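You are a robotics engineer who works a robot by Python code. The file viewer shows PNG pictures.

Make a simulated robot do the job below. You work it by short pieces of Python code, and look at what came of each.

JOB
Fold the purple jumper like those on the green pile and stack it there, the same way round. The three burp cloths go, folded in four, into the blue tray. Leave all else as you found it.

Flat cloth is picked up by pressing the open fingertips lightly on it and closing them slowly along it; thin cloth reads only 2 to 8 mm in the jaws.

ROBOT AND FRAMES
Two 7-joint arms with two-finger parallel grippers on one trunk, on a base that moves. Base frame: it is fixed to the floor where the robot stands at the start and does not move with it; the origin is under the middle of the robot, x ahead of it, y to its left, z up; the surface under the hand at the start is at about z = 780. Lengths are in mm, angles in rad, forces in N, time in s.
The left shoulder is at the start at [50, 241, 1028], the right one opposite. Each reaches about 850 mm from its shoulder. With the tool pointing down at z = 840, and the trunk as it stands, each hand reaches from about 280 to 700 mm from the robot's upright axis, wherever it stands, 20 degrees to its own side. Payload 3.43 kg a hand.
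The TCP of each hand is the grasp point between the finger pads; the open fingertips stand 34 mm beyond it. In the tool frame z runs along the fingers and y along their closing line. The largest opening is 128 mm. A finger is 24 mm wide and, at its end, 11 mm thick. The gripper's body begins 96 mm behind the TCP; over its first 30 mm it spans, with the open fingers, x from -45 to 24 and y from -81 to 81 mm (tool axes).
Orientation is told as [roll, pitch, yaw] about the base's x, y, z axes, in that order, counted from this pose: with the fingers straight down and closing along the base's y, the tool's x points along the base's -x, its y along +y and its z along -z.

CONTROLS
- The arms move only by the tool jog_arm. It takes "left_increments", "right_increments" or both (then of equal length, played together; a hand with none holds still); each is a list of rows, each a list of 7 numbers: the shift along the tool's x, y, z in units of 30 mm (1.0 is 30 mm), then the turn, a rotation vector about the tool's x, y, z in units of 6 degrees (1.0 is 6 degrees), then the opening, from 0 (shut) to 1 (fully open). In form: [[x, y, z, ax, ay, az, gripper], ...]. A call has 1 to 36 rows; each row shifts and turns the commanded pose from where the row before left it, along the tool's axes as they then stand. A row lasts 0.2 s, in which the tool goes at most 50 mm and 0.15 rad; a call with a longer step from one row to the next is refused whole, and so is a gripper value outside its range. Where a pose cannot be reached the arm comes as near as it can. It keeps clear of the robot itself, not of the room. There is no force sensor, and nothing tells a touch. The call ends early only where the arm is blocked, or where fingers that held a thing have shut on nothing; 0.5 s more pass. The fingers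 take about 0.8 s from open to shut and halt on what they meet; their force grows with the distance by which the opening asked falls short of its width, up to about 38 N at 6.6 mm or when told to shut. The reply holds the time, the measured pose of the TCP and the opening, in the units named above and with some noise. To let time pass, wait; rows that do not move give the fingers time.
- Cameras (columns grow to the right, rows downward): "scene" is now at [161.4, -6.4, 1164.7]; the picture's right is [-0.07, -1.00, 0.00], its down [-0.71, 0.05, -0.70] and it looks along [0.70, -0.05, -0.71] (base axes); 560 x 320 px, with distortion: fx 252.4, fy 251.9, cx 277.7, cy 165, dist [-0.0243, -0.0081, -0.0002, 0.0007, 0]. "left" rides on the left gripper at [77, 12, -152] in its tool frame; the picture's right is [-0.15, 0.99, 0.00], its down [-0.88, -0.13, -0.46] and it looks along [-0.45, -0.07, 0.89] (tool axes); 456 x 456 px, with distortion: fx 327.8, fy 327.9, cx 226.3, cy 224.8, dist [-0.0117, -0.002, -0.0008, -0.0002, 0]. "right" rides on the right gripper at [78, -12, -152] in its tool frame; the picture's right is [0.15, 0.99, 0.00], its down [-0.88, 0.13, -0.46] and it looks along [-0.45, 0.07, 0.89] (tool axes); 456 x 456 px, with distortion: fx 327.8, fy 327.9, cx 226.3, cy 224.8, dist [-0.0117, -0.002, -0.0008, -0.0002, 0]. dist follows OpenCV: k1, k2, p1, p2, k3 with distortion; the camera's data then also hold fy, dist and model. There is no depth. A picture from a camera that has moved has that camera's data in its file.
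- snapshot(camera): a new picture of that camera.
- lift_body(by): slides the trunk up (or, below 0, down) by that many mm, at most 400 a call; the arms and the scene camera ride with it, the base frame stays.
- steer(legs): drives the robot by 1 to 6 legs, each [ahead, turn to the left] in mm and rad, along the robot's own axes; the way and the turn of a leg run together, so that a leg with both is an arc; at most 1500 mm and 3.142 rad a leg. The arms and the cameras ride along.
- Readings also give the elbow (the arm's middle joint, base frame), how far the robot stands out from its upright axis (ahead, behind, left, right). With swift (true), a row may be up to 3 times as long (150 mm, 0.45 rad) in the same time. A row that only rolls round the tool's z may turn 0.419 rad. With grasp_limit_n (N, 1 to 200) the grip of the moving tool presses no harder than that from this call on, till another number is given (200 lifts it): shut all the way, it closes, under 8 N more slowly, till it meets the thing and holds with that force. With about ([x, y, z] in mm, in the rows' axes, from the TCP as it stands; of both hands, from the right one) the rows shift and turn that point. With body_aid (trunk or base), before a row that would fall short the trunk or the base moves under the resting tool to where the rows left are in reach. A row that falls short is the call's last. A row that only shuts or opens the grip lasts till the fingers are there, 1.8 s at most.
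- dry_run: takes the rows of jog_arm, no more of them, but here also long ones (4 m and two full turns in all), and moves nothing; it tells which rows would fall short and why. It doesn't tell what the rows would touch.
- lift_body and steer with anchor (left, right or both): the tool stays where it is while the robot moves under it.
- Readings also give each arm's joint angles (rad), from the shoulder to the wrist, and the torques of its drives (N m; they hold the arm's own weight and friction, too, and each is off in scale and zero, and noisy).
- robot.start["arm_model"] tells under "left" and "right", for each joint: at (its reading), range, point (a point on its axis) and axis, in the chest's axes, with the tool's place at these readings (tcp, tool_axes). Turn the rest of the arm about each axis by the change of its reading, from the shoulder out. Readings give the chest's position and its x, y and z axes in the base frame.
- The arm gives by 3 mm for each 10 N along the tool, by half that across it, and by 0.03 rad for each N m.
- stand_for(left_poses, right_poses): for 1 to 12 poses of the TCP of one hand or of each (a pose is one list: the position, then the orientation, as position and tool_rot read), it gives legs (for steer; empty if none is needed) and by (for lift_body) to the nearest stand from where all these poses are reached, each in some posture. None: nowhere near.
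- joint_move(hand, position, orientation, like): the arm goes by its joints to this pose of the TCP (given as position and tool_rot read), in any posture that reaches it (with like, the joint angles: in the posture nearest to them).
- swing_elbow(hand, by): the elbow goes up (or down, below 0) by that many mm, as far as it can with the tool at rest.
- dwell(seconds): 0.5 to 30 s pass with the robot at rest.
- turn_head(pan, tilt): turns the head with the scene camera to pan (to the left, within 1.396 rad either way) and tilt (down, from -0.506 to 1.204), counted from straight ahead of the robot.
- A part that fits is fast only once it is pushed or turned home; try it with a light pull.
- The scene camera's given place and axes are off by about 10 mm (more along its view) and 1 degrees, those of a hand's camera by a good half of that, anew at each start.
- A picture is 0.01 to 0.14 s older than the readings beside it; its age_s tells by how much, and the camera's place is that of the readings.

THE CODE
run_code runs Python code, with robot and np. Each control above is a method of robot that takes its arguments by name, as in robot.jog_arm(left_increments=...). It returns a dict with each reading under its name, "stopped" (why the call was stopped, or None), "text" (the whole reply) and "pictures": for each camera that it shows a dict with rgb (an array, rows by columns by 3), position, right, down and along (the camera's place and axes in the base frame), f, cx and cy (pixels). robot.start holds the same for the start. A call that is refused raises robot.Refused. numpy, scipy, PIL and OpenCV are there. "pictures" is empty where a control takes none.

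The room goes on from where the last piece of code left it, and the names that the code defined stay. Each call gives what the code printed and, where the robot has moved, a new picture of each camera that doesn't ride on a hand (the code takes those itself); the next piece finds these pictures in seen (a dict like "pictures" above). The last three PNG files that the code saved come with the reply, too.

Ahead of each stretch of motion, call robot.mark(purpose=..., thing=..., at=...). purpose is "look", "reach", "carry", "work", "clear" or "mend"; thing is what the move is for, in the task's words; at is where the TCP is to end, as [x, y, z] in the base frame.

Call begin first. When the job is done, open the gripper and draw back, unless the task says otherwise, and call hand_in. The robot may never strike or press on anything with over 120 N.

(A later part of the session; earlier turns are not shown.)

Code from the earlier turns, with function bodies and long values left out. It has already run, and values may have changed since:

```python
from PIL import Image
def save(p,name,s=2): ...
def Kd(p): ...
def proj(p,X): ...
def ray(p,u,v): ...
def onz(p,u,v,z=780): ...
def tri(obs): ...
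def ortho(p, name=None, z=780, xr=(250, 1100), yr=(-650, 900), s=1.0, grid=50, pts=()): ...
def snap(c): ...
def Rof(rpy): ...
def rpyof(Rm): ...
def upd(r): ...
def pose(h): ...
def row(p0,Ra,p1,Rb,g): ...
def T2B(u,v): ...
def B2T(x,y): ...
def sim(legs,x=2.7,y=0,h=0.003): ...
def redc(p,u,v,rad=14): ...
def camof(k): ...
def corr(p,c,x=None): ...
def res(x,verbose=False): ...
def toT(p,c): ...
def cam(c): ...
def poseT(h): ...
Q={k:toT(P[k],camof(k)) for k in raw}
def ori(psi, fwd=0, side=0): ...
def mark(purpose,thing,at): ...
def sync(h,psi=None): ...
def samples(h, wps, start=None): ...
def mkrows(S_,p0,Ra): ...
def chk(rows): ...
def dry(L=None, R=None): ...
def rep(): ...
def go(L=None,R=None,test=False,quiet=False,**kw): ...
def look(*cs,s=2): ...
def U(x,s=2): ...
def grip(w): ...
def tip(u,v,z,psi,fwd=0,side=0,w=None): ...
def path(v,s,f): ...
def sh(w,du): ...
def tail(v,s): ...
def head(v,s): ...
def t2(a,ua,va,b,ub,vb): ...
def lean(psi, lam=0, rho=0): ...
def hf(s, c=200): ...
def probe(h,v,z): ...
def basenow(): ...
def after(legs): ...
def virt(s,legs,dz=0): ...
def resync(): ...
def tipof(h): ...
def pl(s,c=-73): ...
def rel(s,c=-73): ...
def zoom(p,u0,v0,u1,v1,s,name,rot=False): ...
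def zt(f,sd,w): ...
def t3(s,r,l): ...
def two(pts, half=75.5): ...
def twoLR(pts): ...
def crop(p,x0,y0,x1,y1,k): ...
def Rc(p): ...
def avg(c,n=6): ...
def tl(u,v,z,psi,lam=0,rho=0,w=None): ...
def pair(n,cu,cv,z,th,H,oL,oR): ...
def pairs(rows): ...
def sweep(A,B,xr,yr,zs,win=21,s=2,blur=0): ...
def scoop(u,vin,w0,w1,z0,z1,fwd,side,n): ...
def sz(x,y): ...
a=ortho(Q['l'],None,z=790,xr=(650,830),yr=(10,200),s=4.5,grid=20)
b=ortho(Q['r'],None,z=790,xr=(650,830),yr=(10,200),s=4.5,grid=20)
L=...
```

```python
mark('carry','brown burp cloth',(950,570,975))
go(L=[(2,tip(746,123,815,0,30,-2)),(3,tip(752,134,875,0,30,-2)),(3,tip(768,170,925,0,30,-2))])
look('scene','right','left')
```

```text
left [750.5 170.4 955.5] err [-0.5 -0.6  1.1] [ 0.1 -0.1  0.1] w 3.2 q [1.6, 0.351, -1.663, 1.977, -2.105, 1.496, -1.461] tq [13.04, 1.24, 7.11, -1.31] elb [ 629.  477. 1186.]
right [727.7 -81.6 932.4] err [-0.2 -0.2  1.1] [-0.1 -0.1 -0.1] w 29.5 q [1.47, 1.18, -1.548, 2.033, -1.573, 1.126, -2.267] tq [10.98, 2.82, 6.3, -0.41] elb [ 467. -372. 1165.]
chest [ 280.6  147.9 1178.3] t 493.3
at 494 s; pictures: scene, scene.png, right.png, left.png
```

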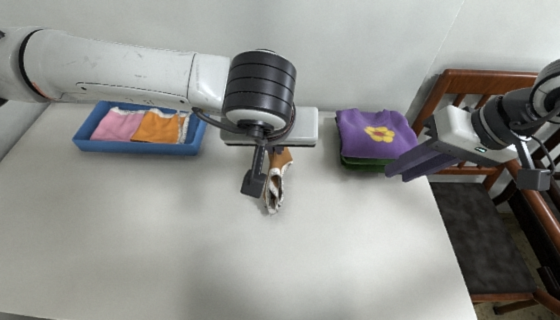

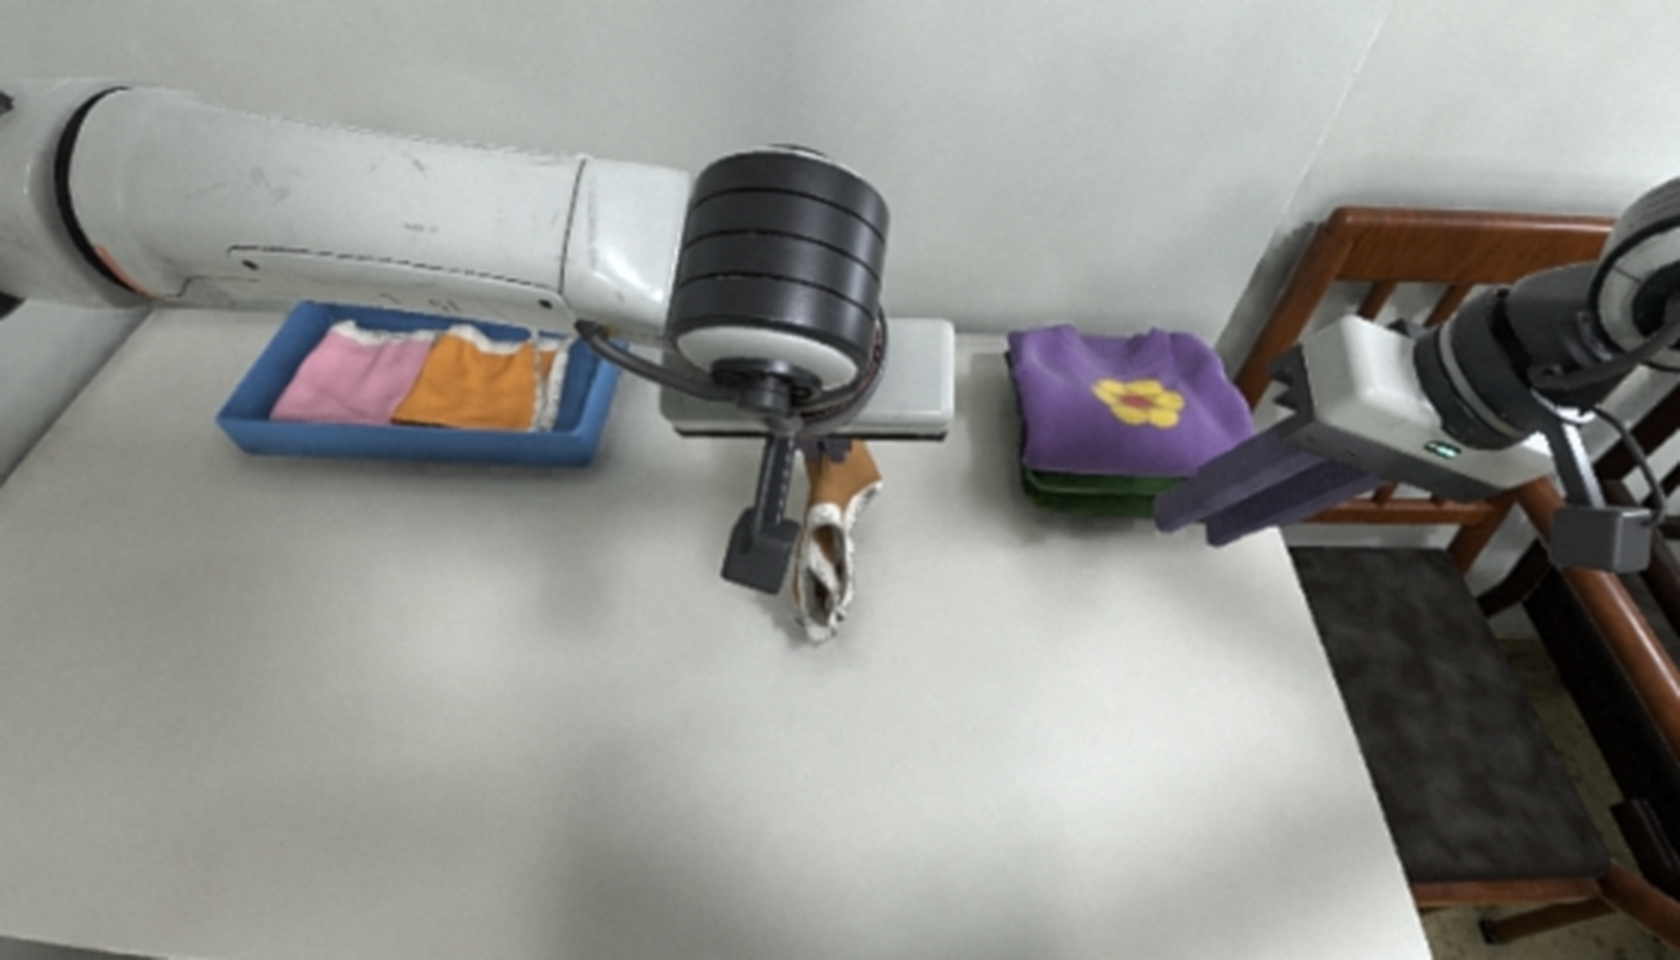

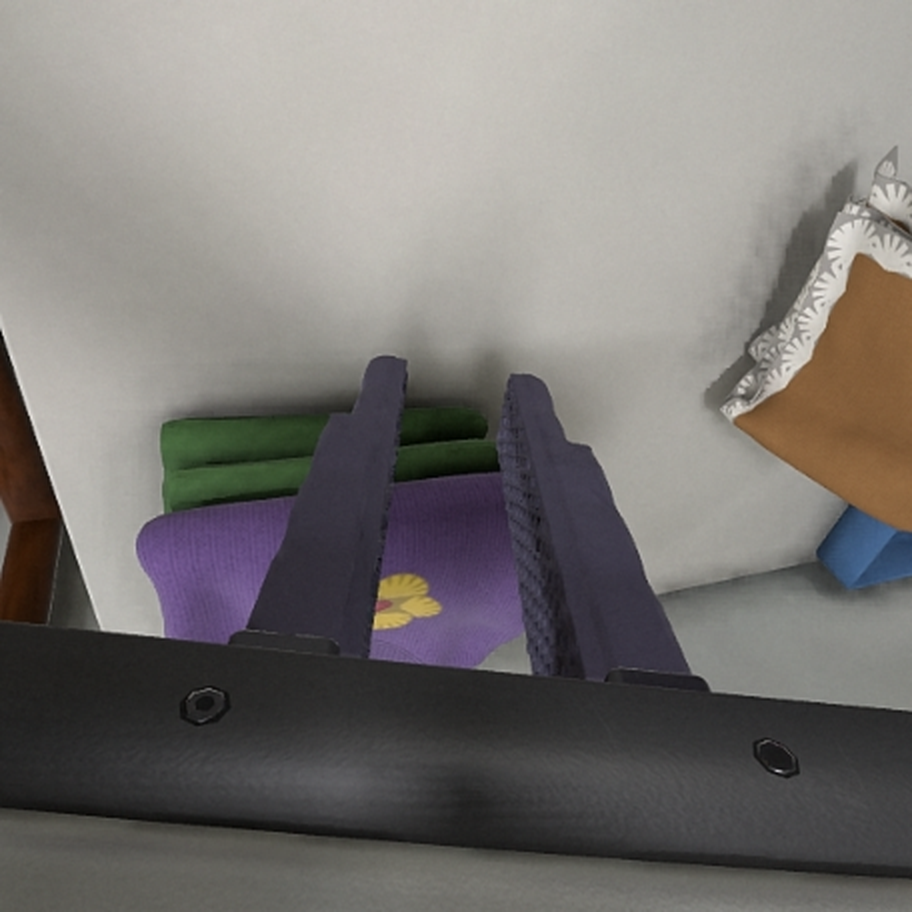

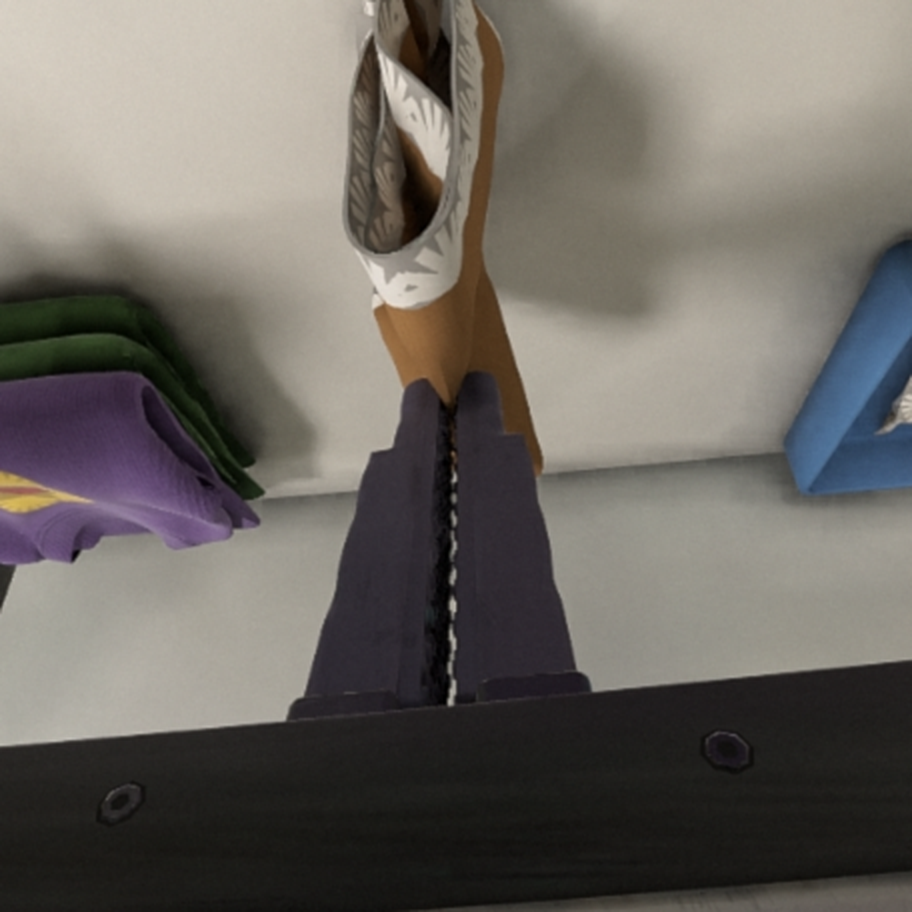

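```python
p=avg('scene',10); zoom(p,240,135,315,225,11,'zs.png')
p=avg('right',8); zoom(p,340,55,456,290,4,'zr.png')
p=avg('left',8); zoom(p,150,0,290,170,6,'zl.png')
t2('s',825,524,'l',400,254)
t2('s',815,560,'l',415,85)
t2('s',880,483,'r',724,410)
t2('s',820,644,'r',895,147)
t2('s',846,612,'r',840,212)
print(robot.dwell.__name__)
```

```text
[692.3 167.3 942.9] [array([0., 0.]), array([0.1, 0.1])]
[663.6 173.5 943. ] [array([-1.2,  1.5]), array([-4.9, 10.7])]
[815.  129.6 828.3] [array([-0. ,  0.5]), array([0., 1.])]
[675.2 169.9 816.4] [array([0.1, 0.8]), array([-0.,  2.])]
[703.5 152.7 817.8] [array([-0. , -0.2]), array([-0. , -0.5])]
call
at 494 s; pictures: zs.png, zr.png, zl.png
```

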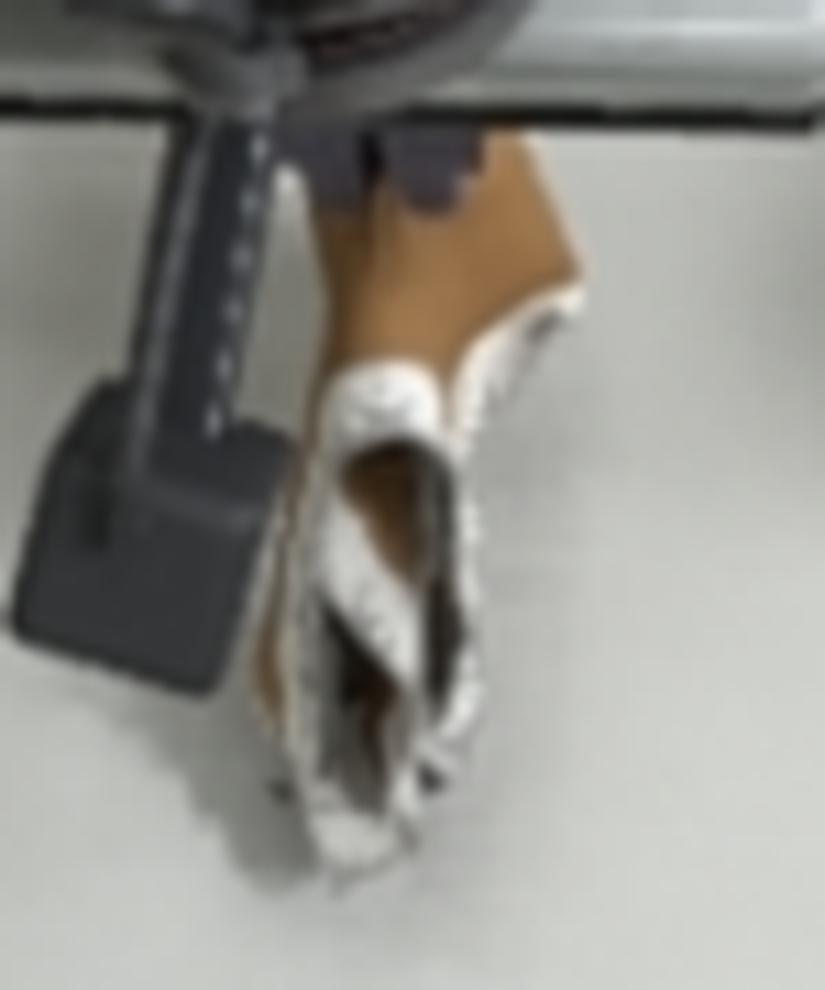

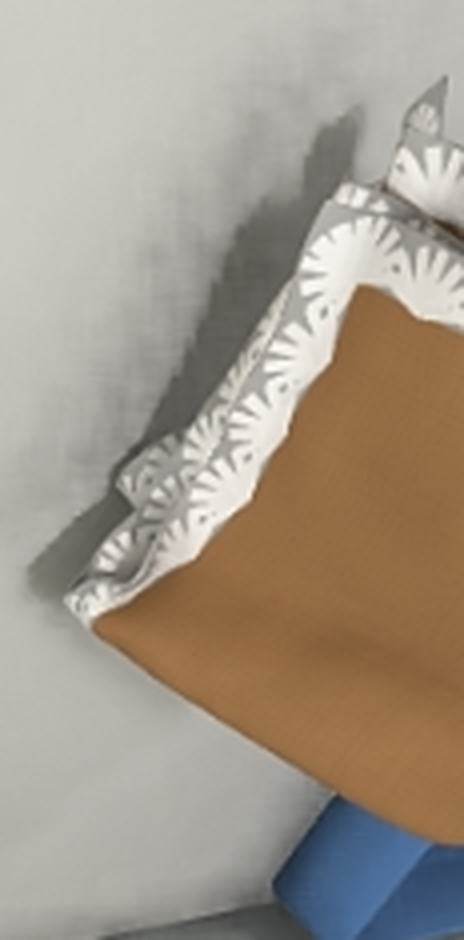

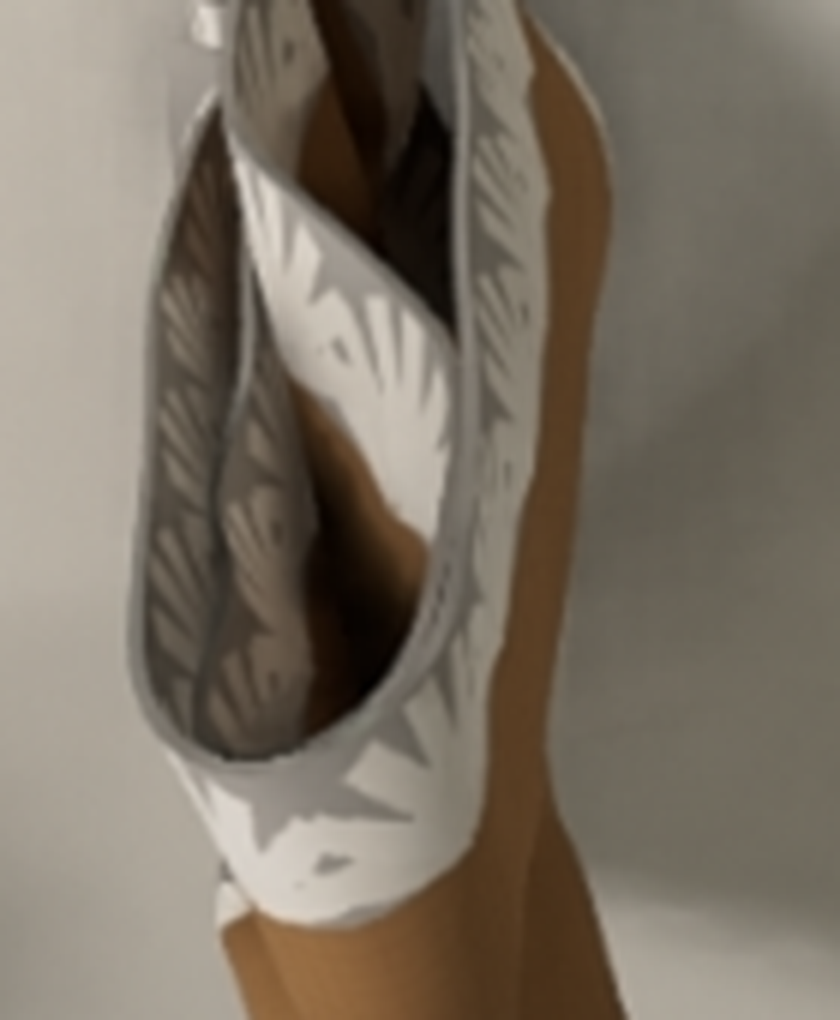

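```python
Lw=[(3,tip(797,228,952,0,30,-1)),(5,tip(878,372,972,0,30,2)),(5,tip(953,530,966,0,30,5)),(4,tip(964,577,926,0,30,6))]
go(L=Lw,test=True)
dry(L=[s for n,s in Lw]+[tip(963,582,905,0,30,6),tip(960,606,886,0,30,7),tip(956,636,855,0,30,9),tip(952,664,808,0,30,10),tip(952,672,815,0,30,11)])
```

```text
rows 17 {'left': (np.float64(40.3), np.float64(0.012))}
every row is in reach
every row is in reach
at 494 s; pictures: scene
```

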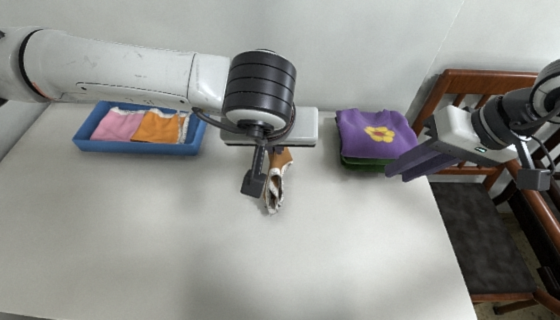

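```python
go(L=Lw)
look('scene','left')
avg('scene',4); zoom(Q['s'],60,60,230,170,7,'zs.png')
```

```text
left [946.7 573.9 956.6] err [-0.3 -0.   1.3] [ 0.  -0.2  0.2] w 3.2 q [1.552, 0.915, -1.602, 1.215, -1.841, 1.056, -2.786] tq [14.7, 2.01, 6.94, -0.69] elb [ 536.  623. 1174.]
right [727.8 -81.4 932.5] err [-0.2 -0.   1.2] [-0.2 -0.1 -0.1] w 29.5 q [1.47, 1.18, -1.548, 2.033, -1.573, 1.126, -2.265] tq [10.79, 2.66, 6.34, -0.44] elb [ 467. -372. 1165.]
chest [ 280.6  148.  1178.3] t 498.3
at 499 s; pictures: scene, scene.png, left.png, zs.png
```

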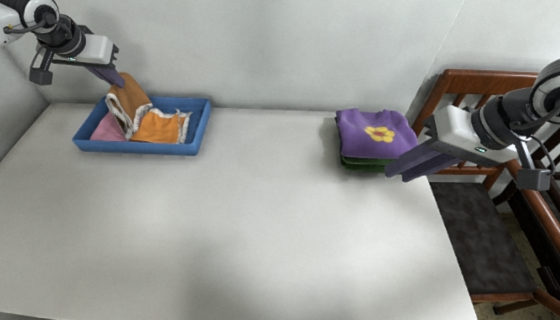

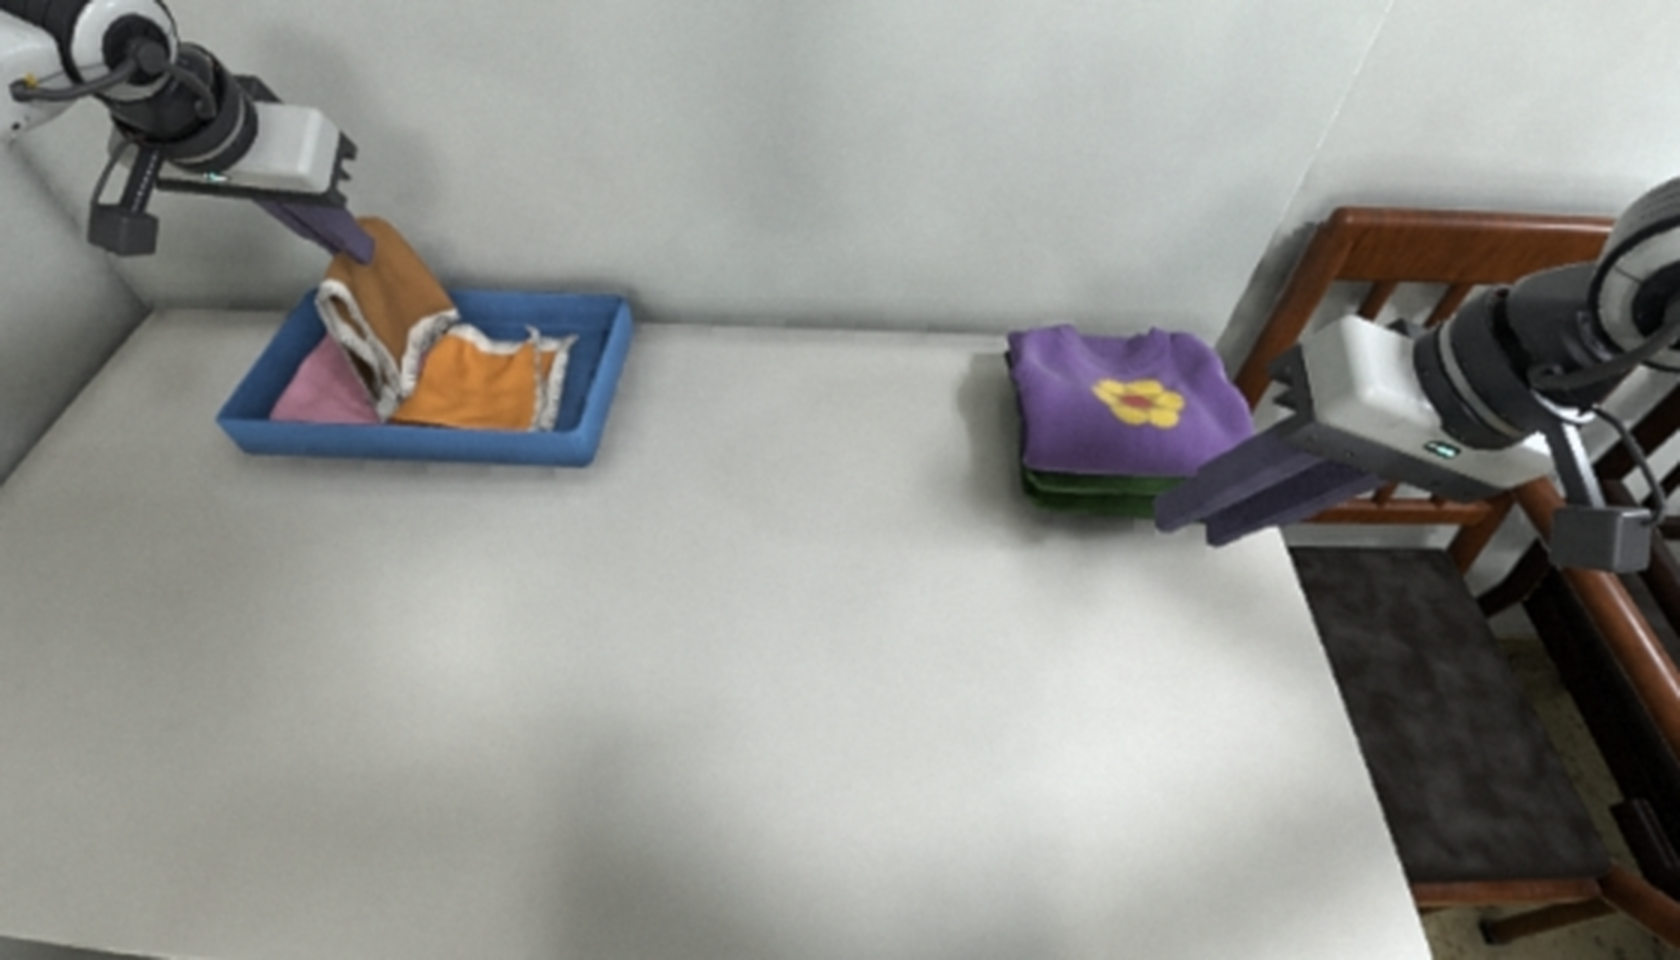

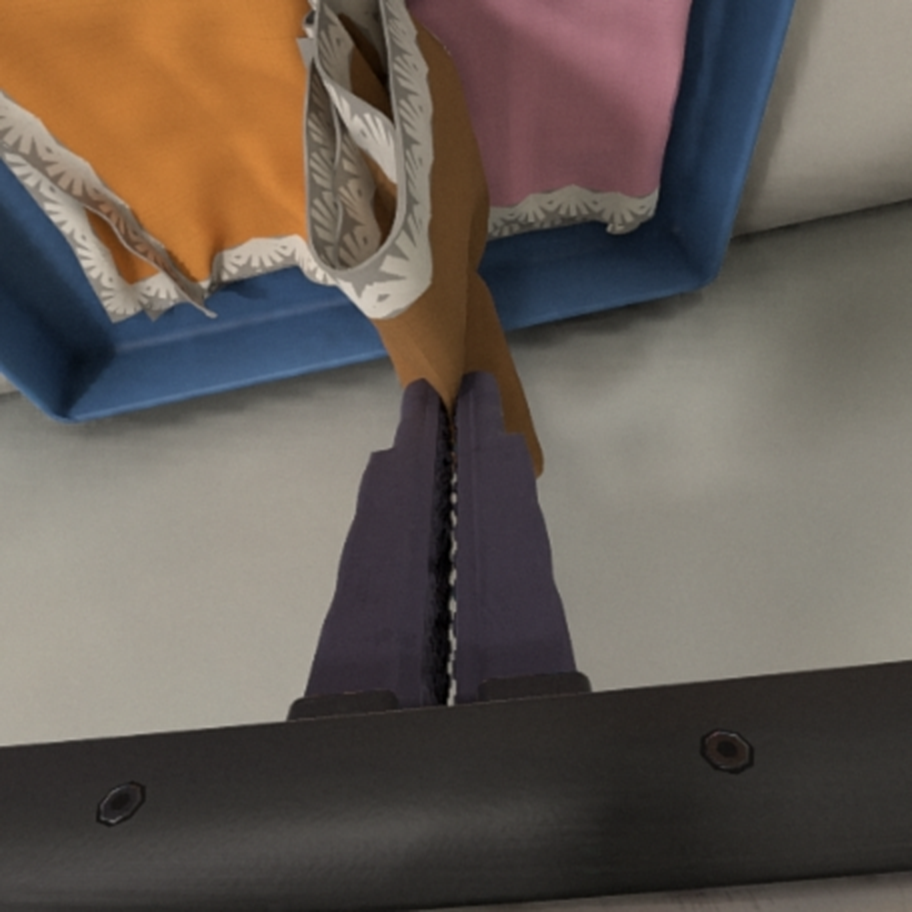

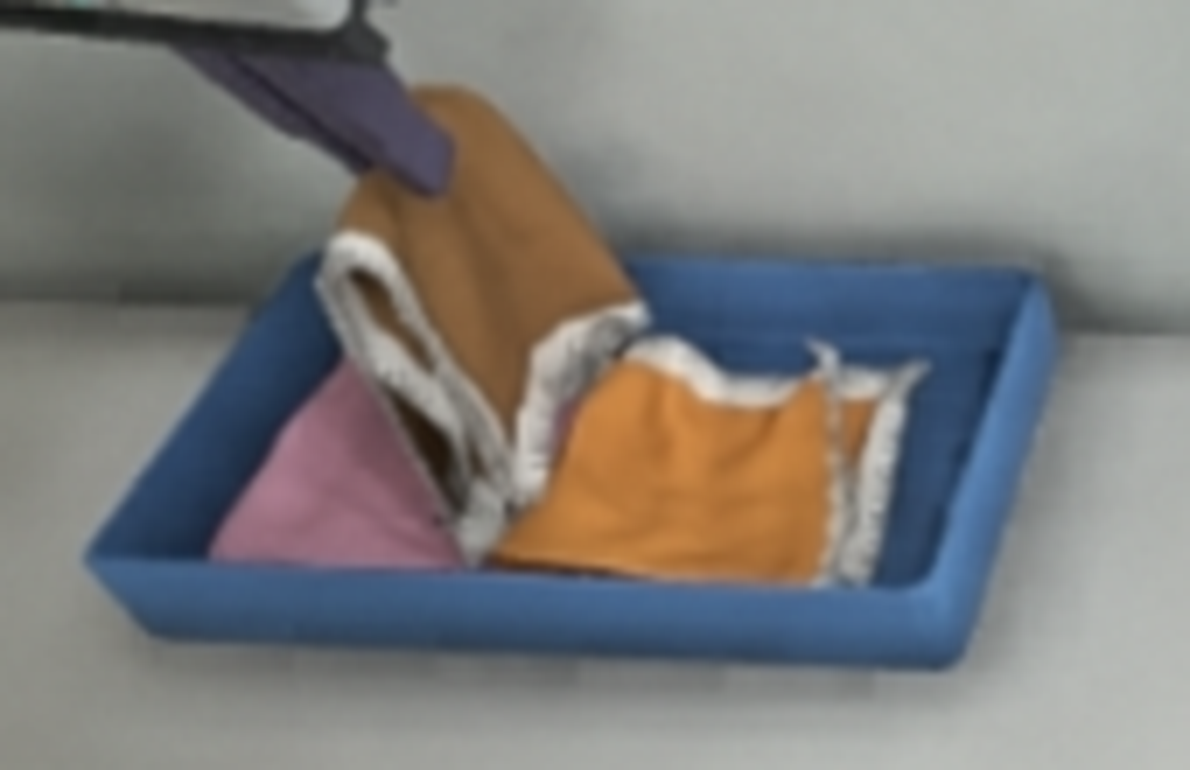

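```python
go(L=[(2,tip(964,576,905,0,30,6)),(2,tip(961,604,884,0,30,7)),(3,tip(956,636,850,0,30,9))])
look('scene','left')
avg('scene',4); zoom(Q['s'],40,70,210,170,7,'zs.png')
```

```text
left [938.6 631.2 879.9] err [-0.4 -0.2  0.8] [0.2 0.2 0.1] w 3.2 q [1.433, 0.934, -1.672, 1.094, -1.836, 0.866, -2.887] tq [14.87, 2.84, 6.52, -0.77] elb [ 530.  627. 1149.]
right [727.8 -81.4 932.5] err [-0.2 -0.   1.2] [-0.2 -0.1 -0.1] w 29.5 q [1.47, 1.18, -1.548, 2.033, -1.573, 1.126, -2.265] tq [10.89, 2.83, 6.28, -0.67] elb [ 467. -372. 1165.]
chest [ 280.7  148.1 1178.4] t 500.4
at 501 s; pictures: scene, scene.png, left.png, zs.png
```

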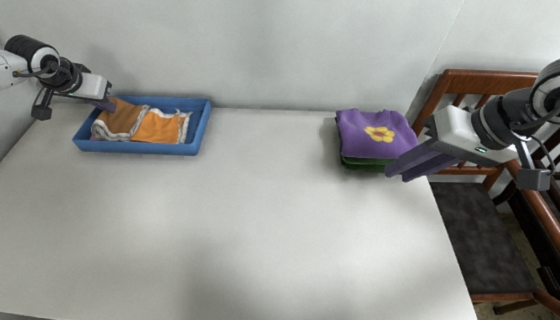

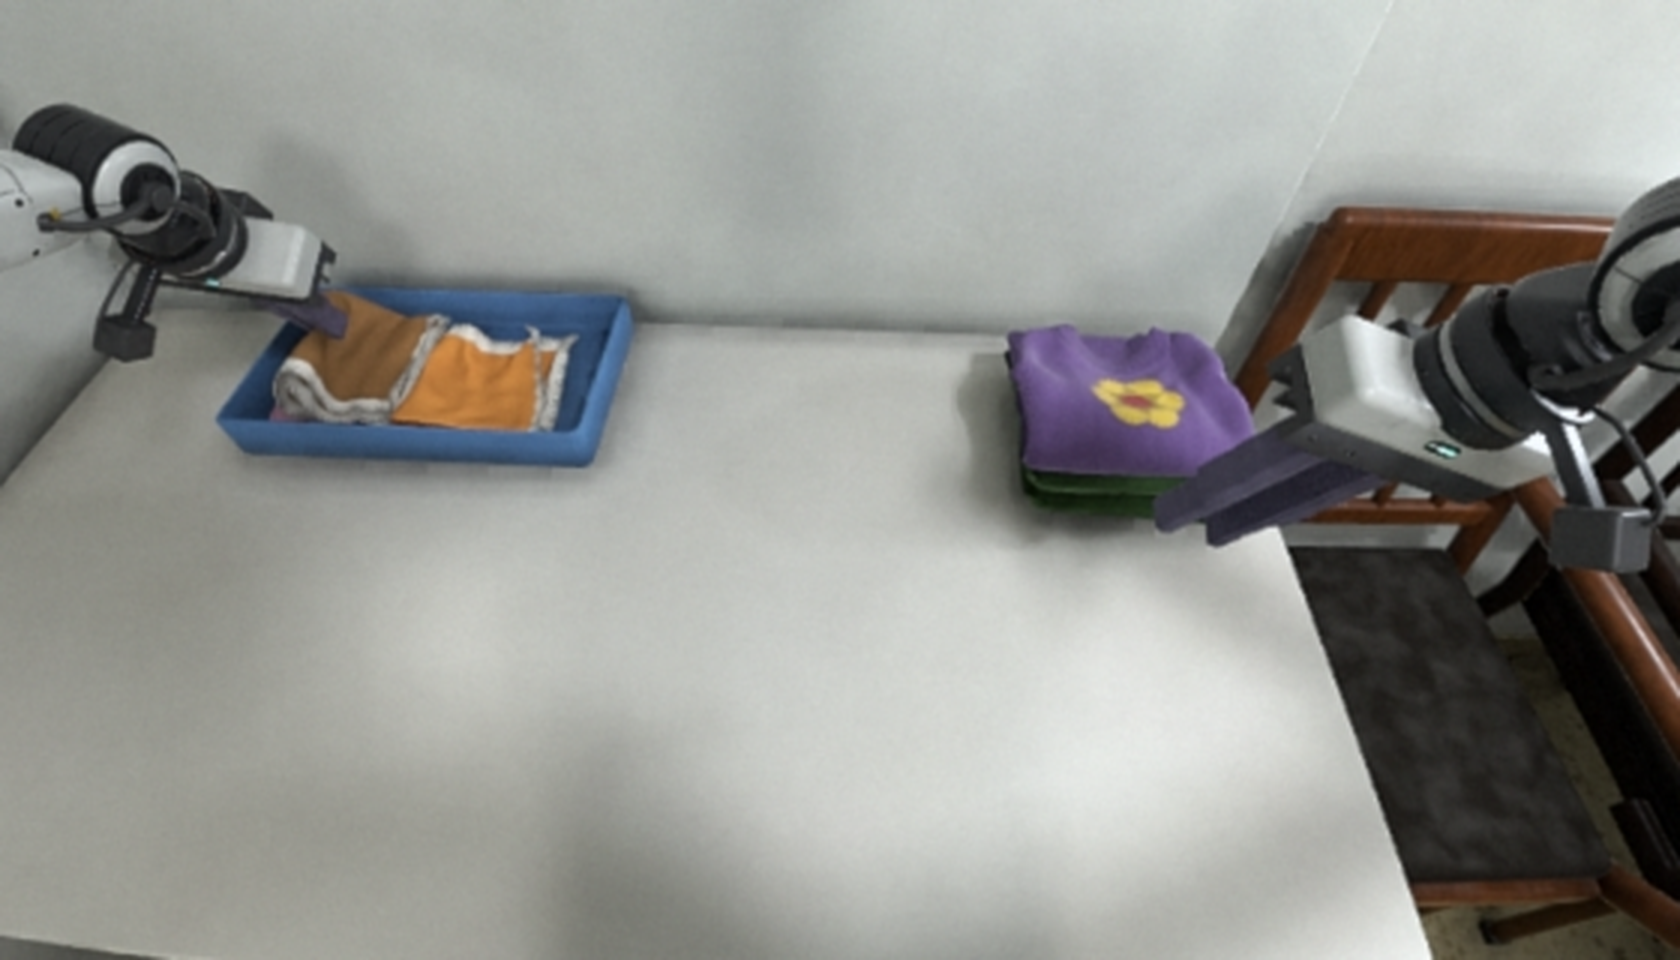

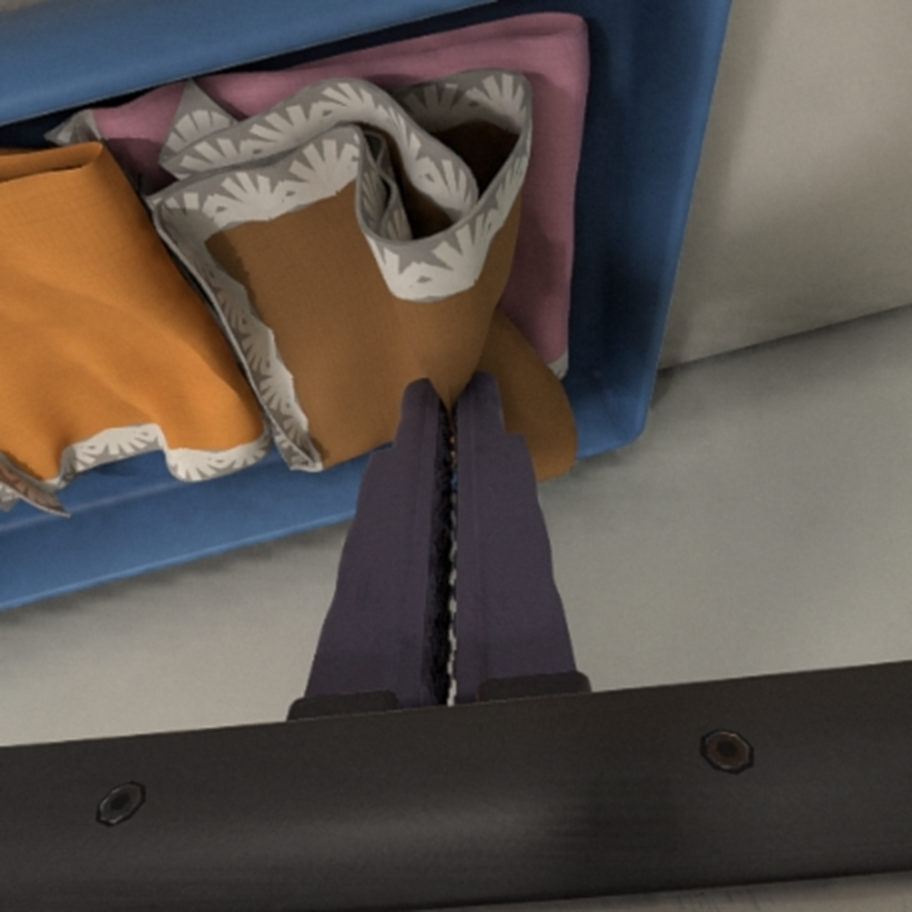

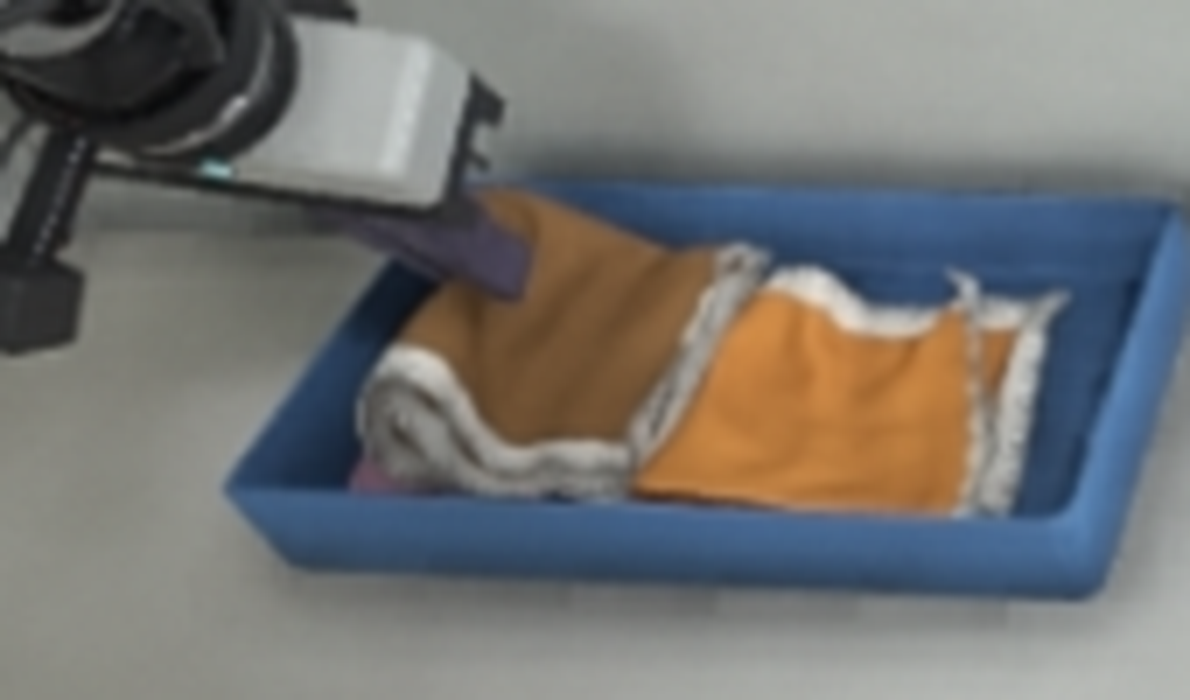

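```python
def sz(x,y): return (40+x/7)*3,(70+y/7)*3
for nm,(a,b),(c,d) in (('FL',(510,190),(570,474)),('FR',(745,245),(318,470)),('NRtop',(630,455),(147,198)),('loop top',(400,372),(410,240)),('bulge',(370,455),(530,80))):
    print(nm,end=' '); t2('s',*sz(a,b),'l',c,d)
for nm,x,y,z in(('inner corner',190,80,800),('pink NL',585,15,793),('pink FL',568,375,793),('rim FL',643,440,828),('rim left',700,150,828)):
    print(nm,onz(Q['l'],U(x),U(y),z).round(0))
zoom(Q['l'],60,0,310,250,4,'zl.png',True)
```

```text
FL [1031.7  677.2  837. ] [array([-0.6, -1.2]), array([-2.5, -3.6])]
FR [1023.4  577.2  812.8] [array([0., 0.]), array([0. , 0.1])]
NRtop [890.7 573.3 815.2] [array([-0.3,  0.9]), array([0.8, 5.7])]
loop top [881.5 632.8 866. ] [array([-0.1,  0.7]), array([0.4, 4.7])]
bulge [880.  669.7 823. ] [array([-0.4,  0.6]), array([-1. ,  4.3])]
inner corner [871. 593. 800.]
pink NL [881. 694. 793.]
pink FL [1029.  693.  793.]
rim FL [1042.  716.  828.]
rim left [904. 714. 828.]
at 501 s; pictures: zl.png
```

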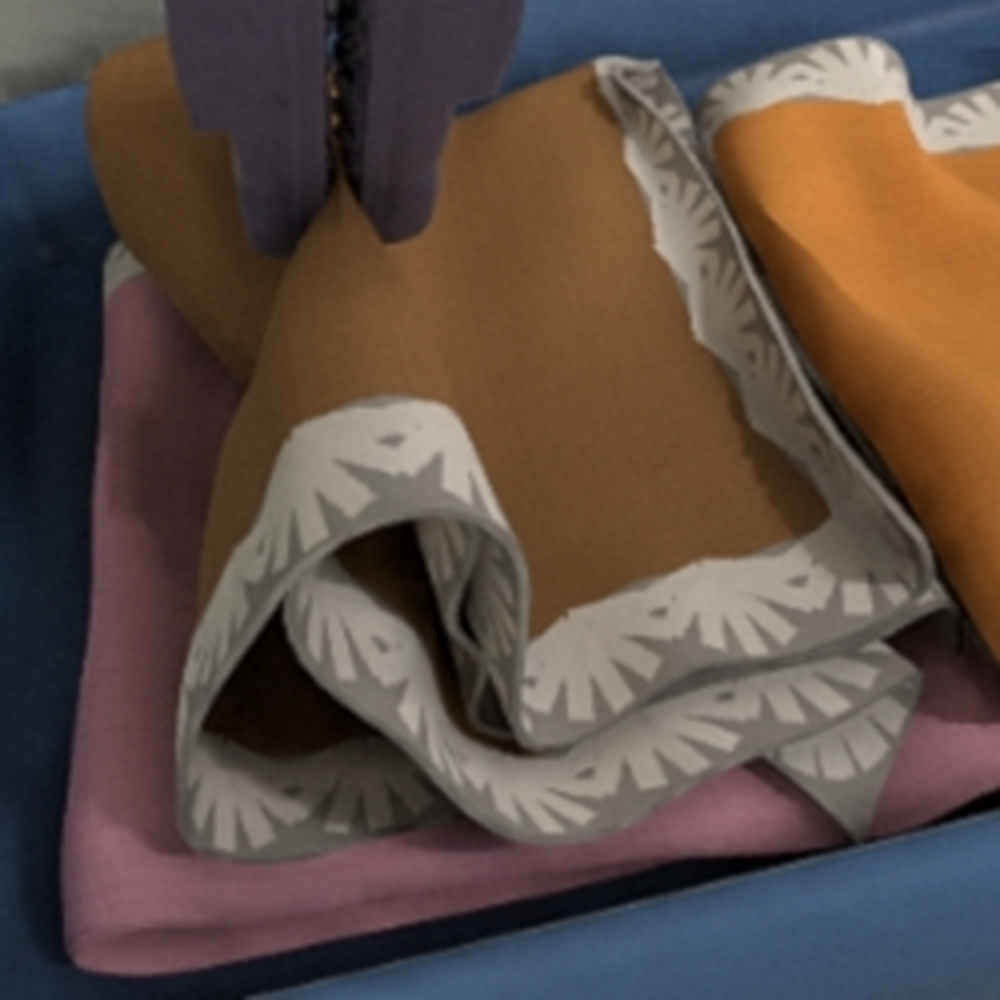

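```python
mark('mend','brown burp cloth',(951,654,810))
go(L=[(2,tip(960,608,888,0,30,8)),(2,tip(963,572,926,0,30,6)),(3,tip(963,528,926,0,30,4)),(2,tip(963,526,912,0,30,4))],quiet=True)
Q['s0']=cam('scene'); Q['l0']=cam('left')
go(L=[(2,tip(961,562,893,0,30,6)),(2,tip(957,602,868,0,30,8)),(3,tip(953,634,842,0,30,9))])
look('left')
avg('scene',4)
a=Image.fromarray(Q['s0']['rgb'][60:170,50:220]).resize((850,550),Image.LANCZOS); b=Image.fromarray(Q['s']['rgb'][60:170,50:220]).resize((850,550),Image.LANCZOS)
Image.fromarray(np.hstack([a,b])).save('zs.png')
```

```text
left [936.1 629.9 872.3] err [0.1 0.5 1.2] [ 0.1  0.1 -0.1] w 3.2 q [1.401, 0.939, -1.646, 1.105, -1.859, 0.859, -2.876] tq [14.92, 2.58, 6.81, -0.76] elb [ 527.  628. 1143.]
right [727.8 -81.5 932.5] err [-0.1 -0.1  1.2] [-0.2 -0.1 -0.1] w 29.5 q [1.47, 1.18, -1.55, 2.033, -1.573, 1.126, -2.265] tq [10.87, 2.53, 6.4, -0.43] elb [ 467. -372. 1165.]
chest [ 280.7  148.  1178.4] t 505.0
at 505 s; pictures: scene, left.png, zs.png
```

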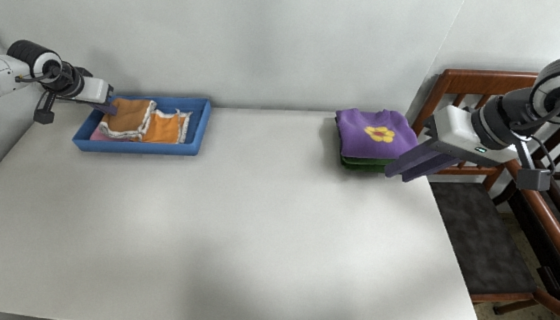

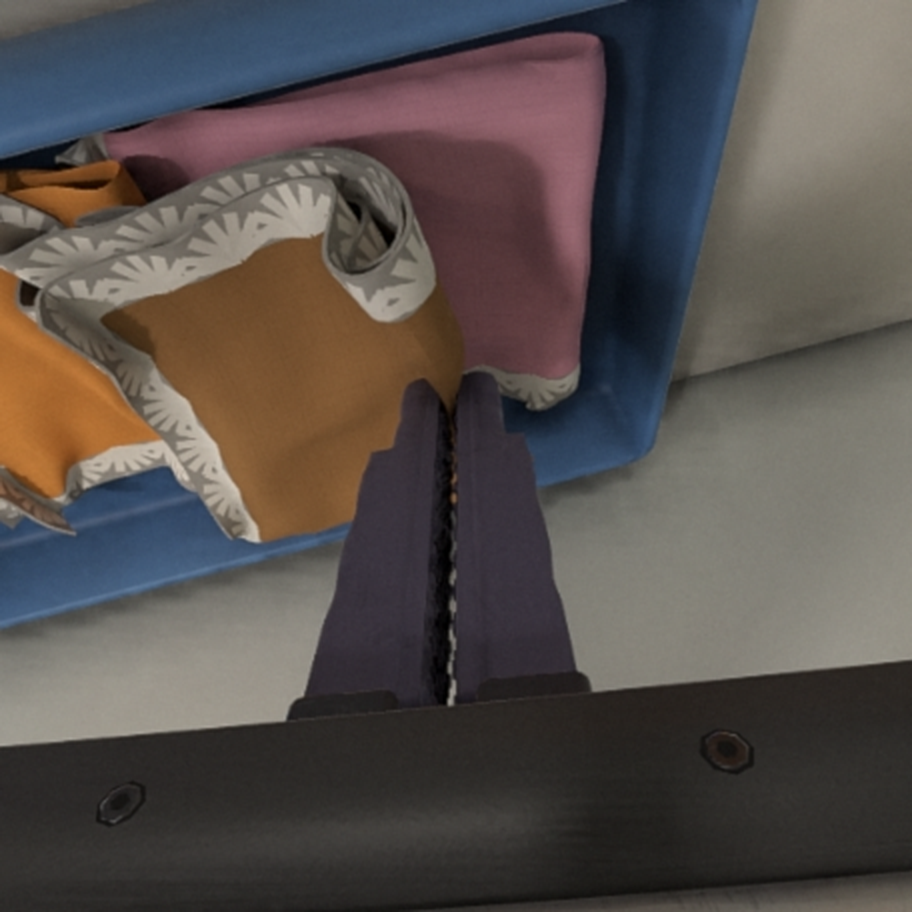

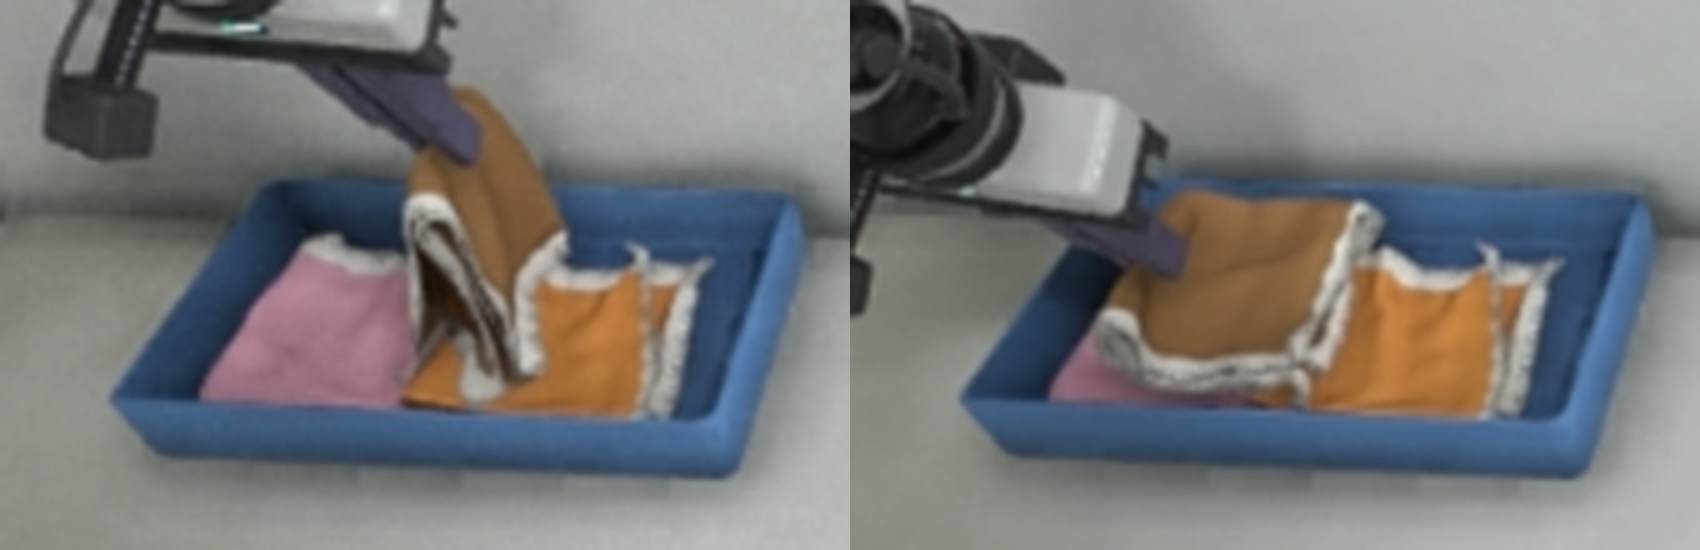

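```python
avg('scene',10); avg('left',6)
zoom(Q['s'],80,85,200,155,11,'zs.png')
zoom(Q['l'],0,40,260,300,4,'zl.png',True)
Image.fromarray(np.hstack([np.array(Image.fromarray(Q['s0']['rgb'][70:150,110:190]).resize((880,880),Image.LANCZOS)),np.array(Image.fromarray(Q['l0']['rgb'][0:220,110:330]).resize((880,880),Image.LANCZOS).rotate(180))])).save('z0.png')
def sz(x,y): return (50+(x-850)/5)*3,(60+y/5)*3
for nm,(a,b),(c,d) in (('FR',(1355,202),(259,541)),('NRtop',(1292,350),(40,305)),('loop top',(1118,322),(365,272))):
    print(nm,end=' '); t2('s',*sz(a,b),'l',c,d)
```

```text
FR [1015.5  550.5  835.9] [array([0.1, 0.4]), array([0.7, 1.4])]
NRtop [894.2 543.8 831.1] [array([-0.2,  1.2]), array([2., 7.])]
loop top [884.6 621.  858.5] [array([-0.1,  0.9]), array([0.9, 5.9])]
at 505 s; pictures: zs.png, zl.png, z0.png
```

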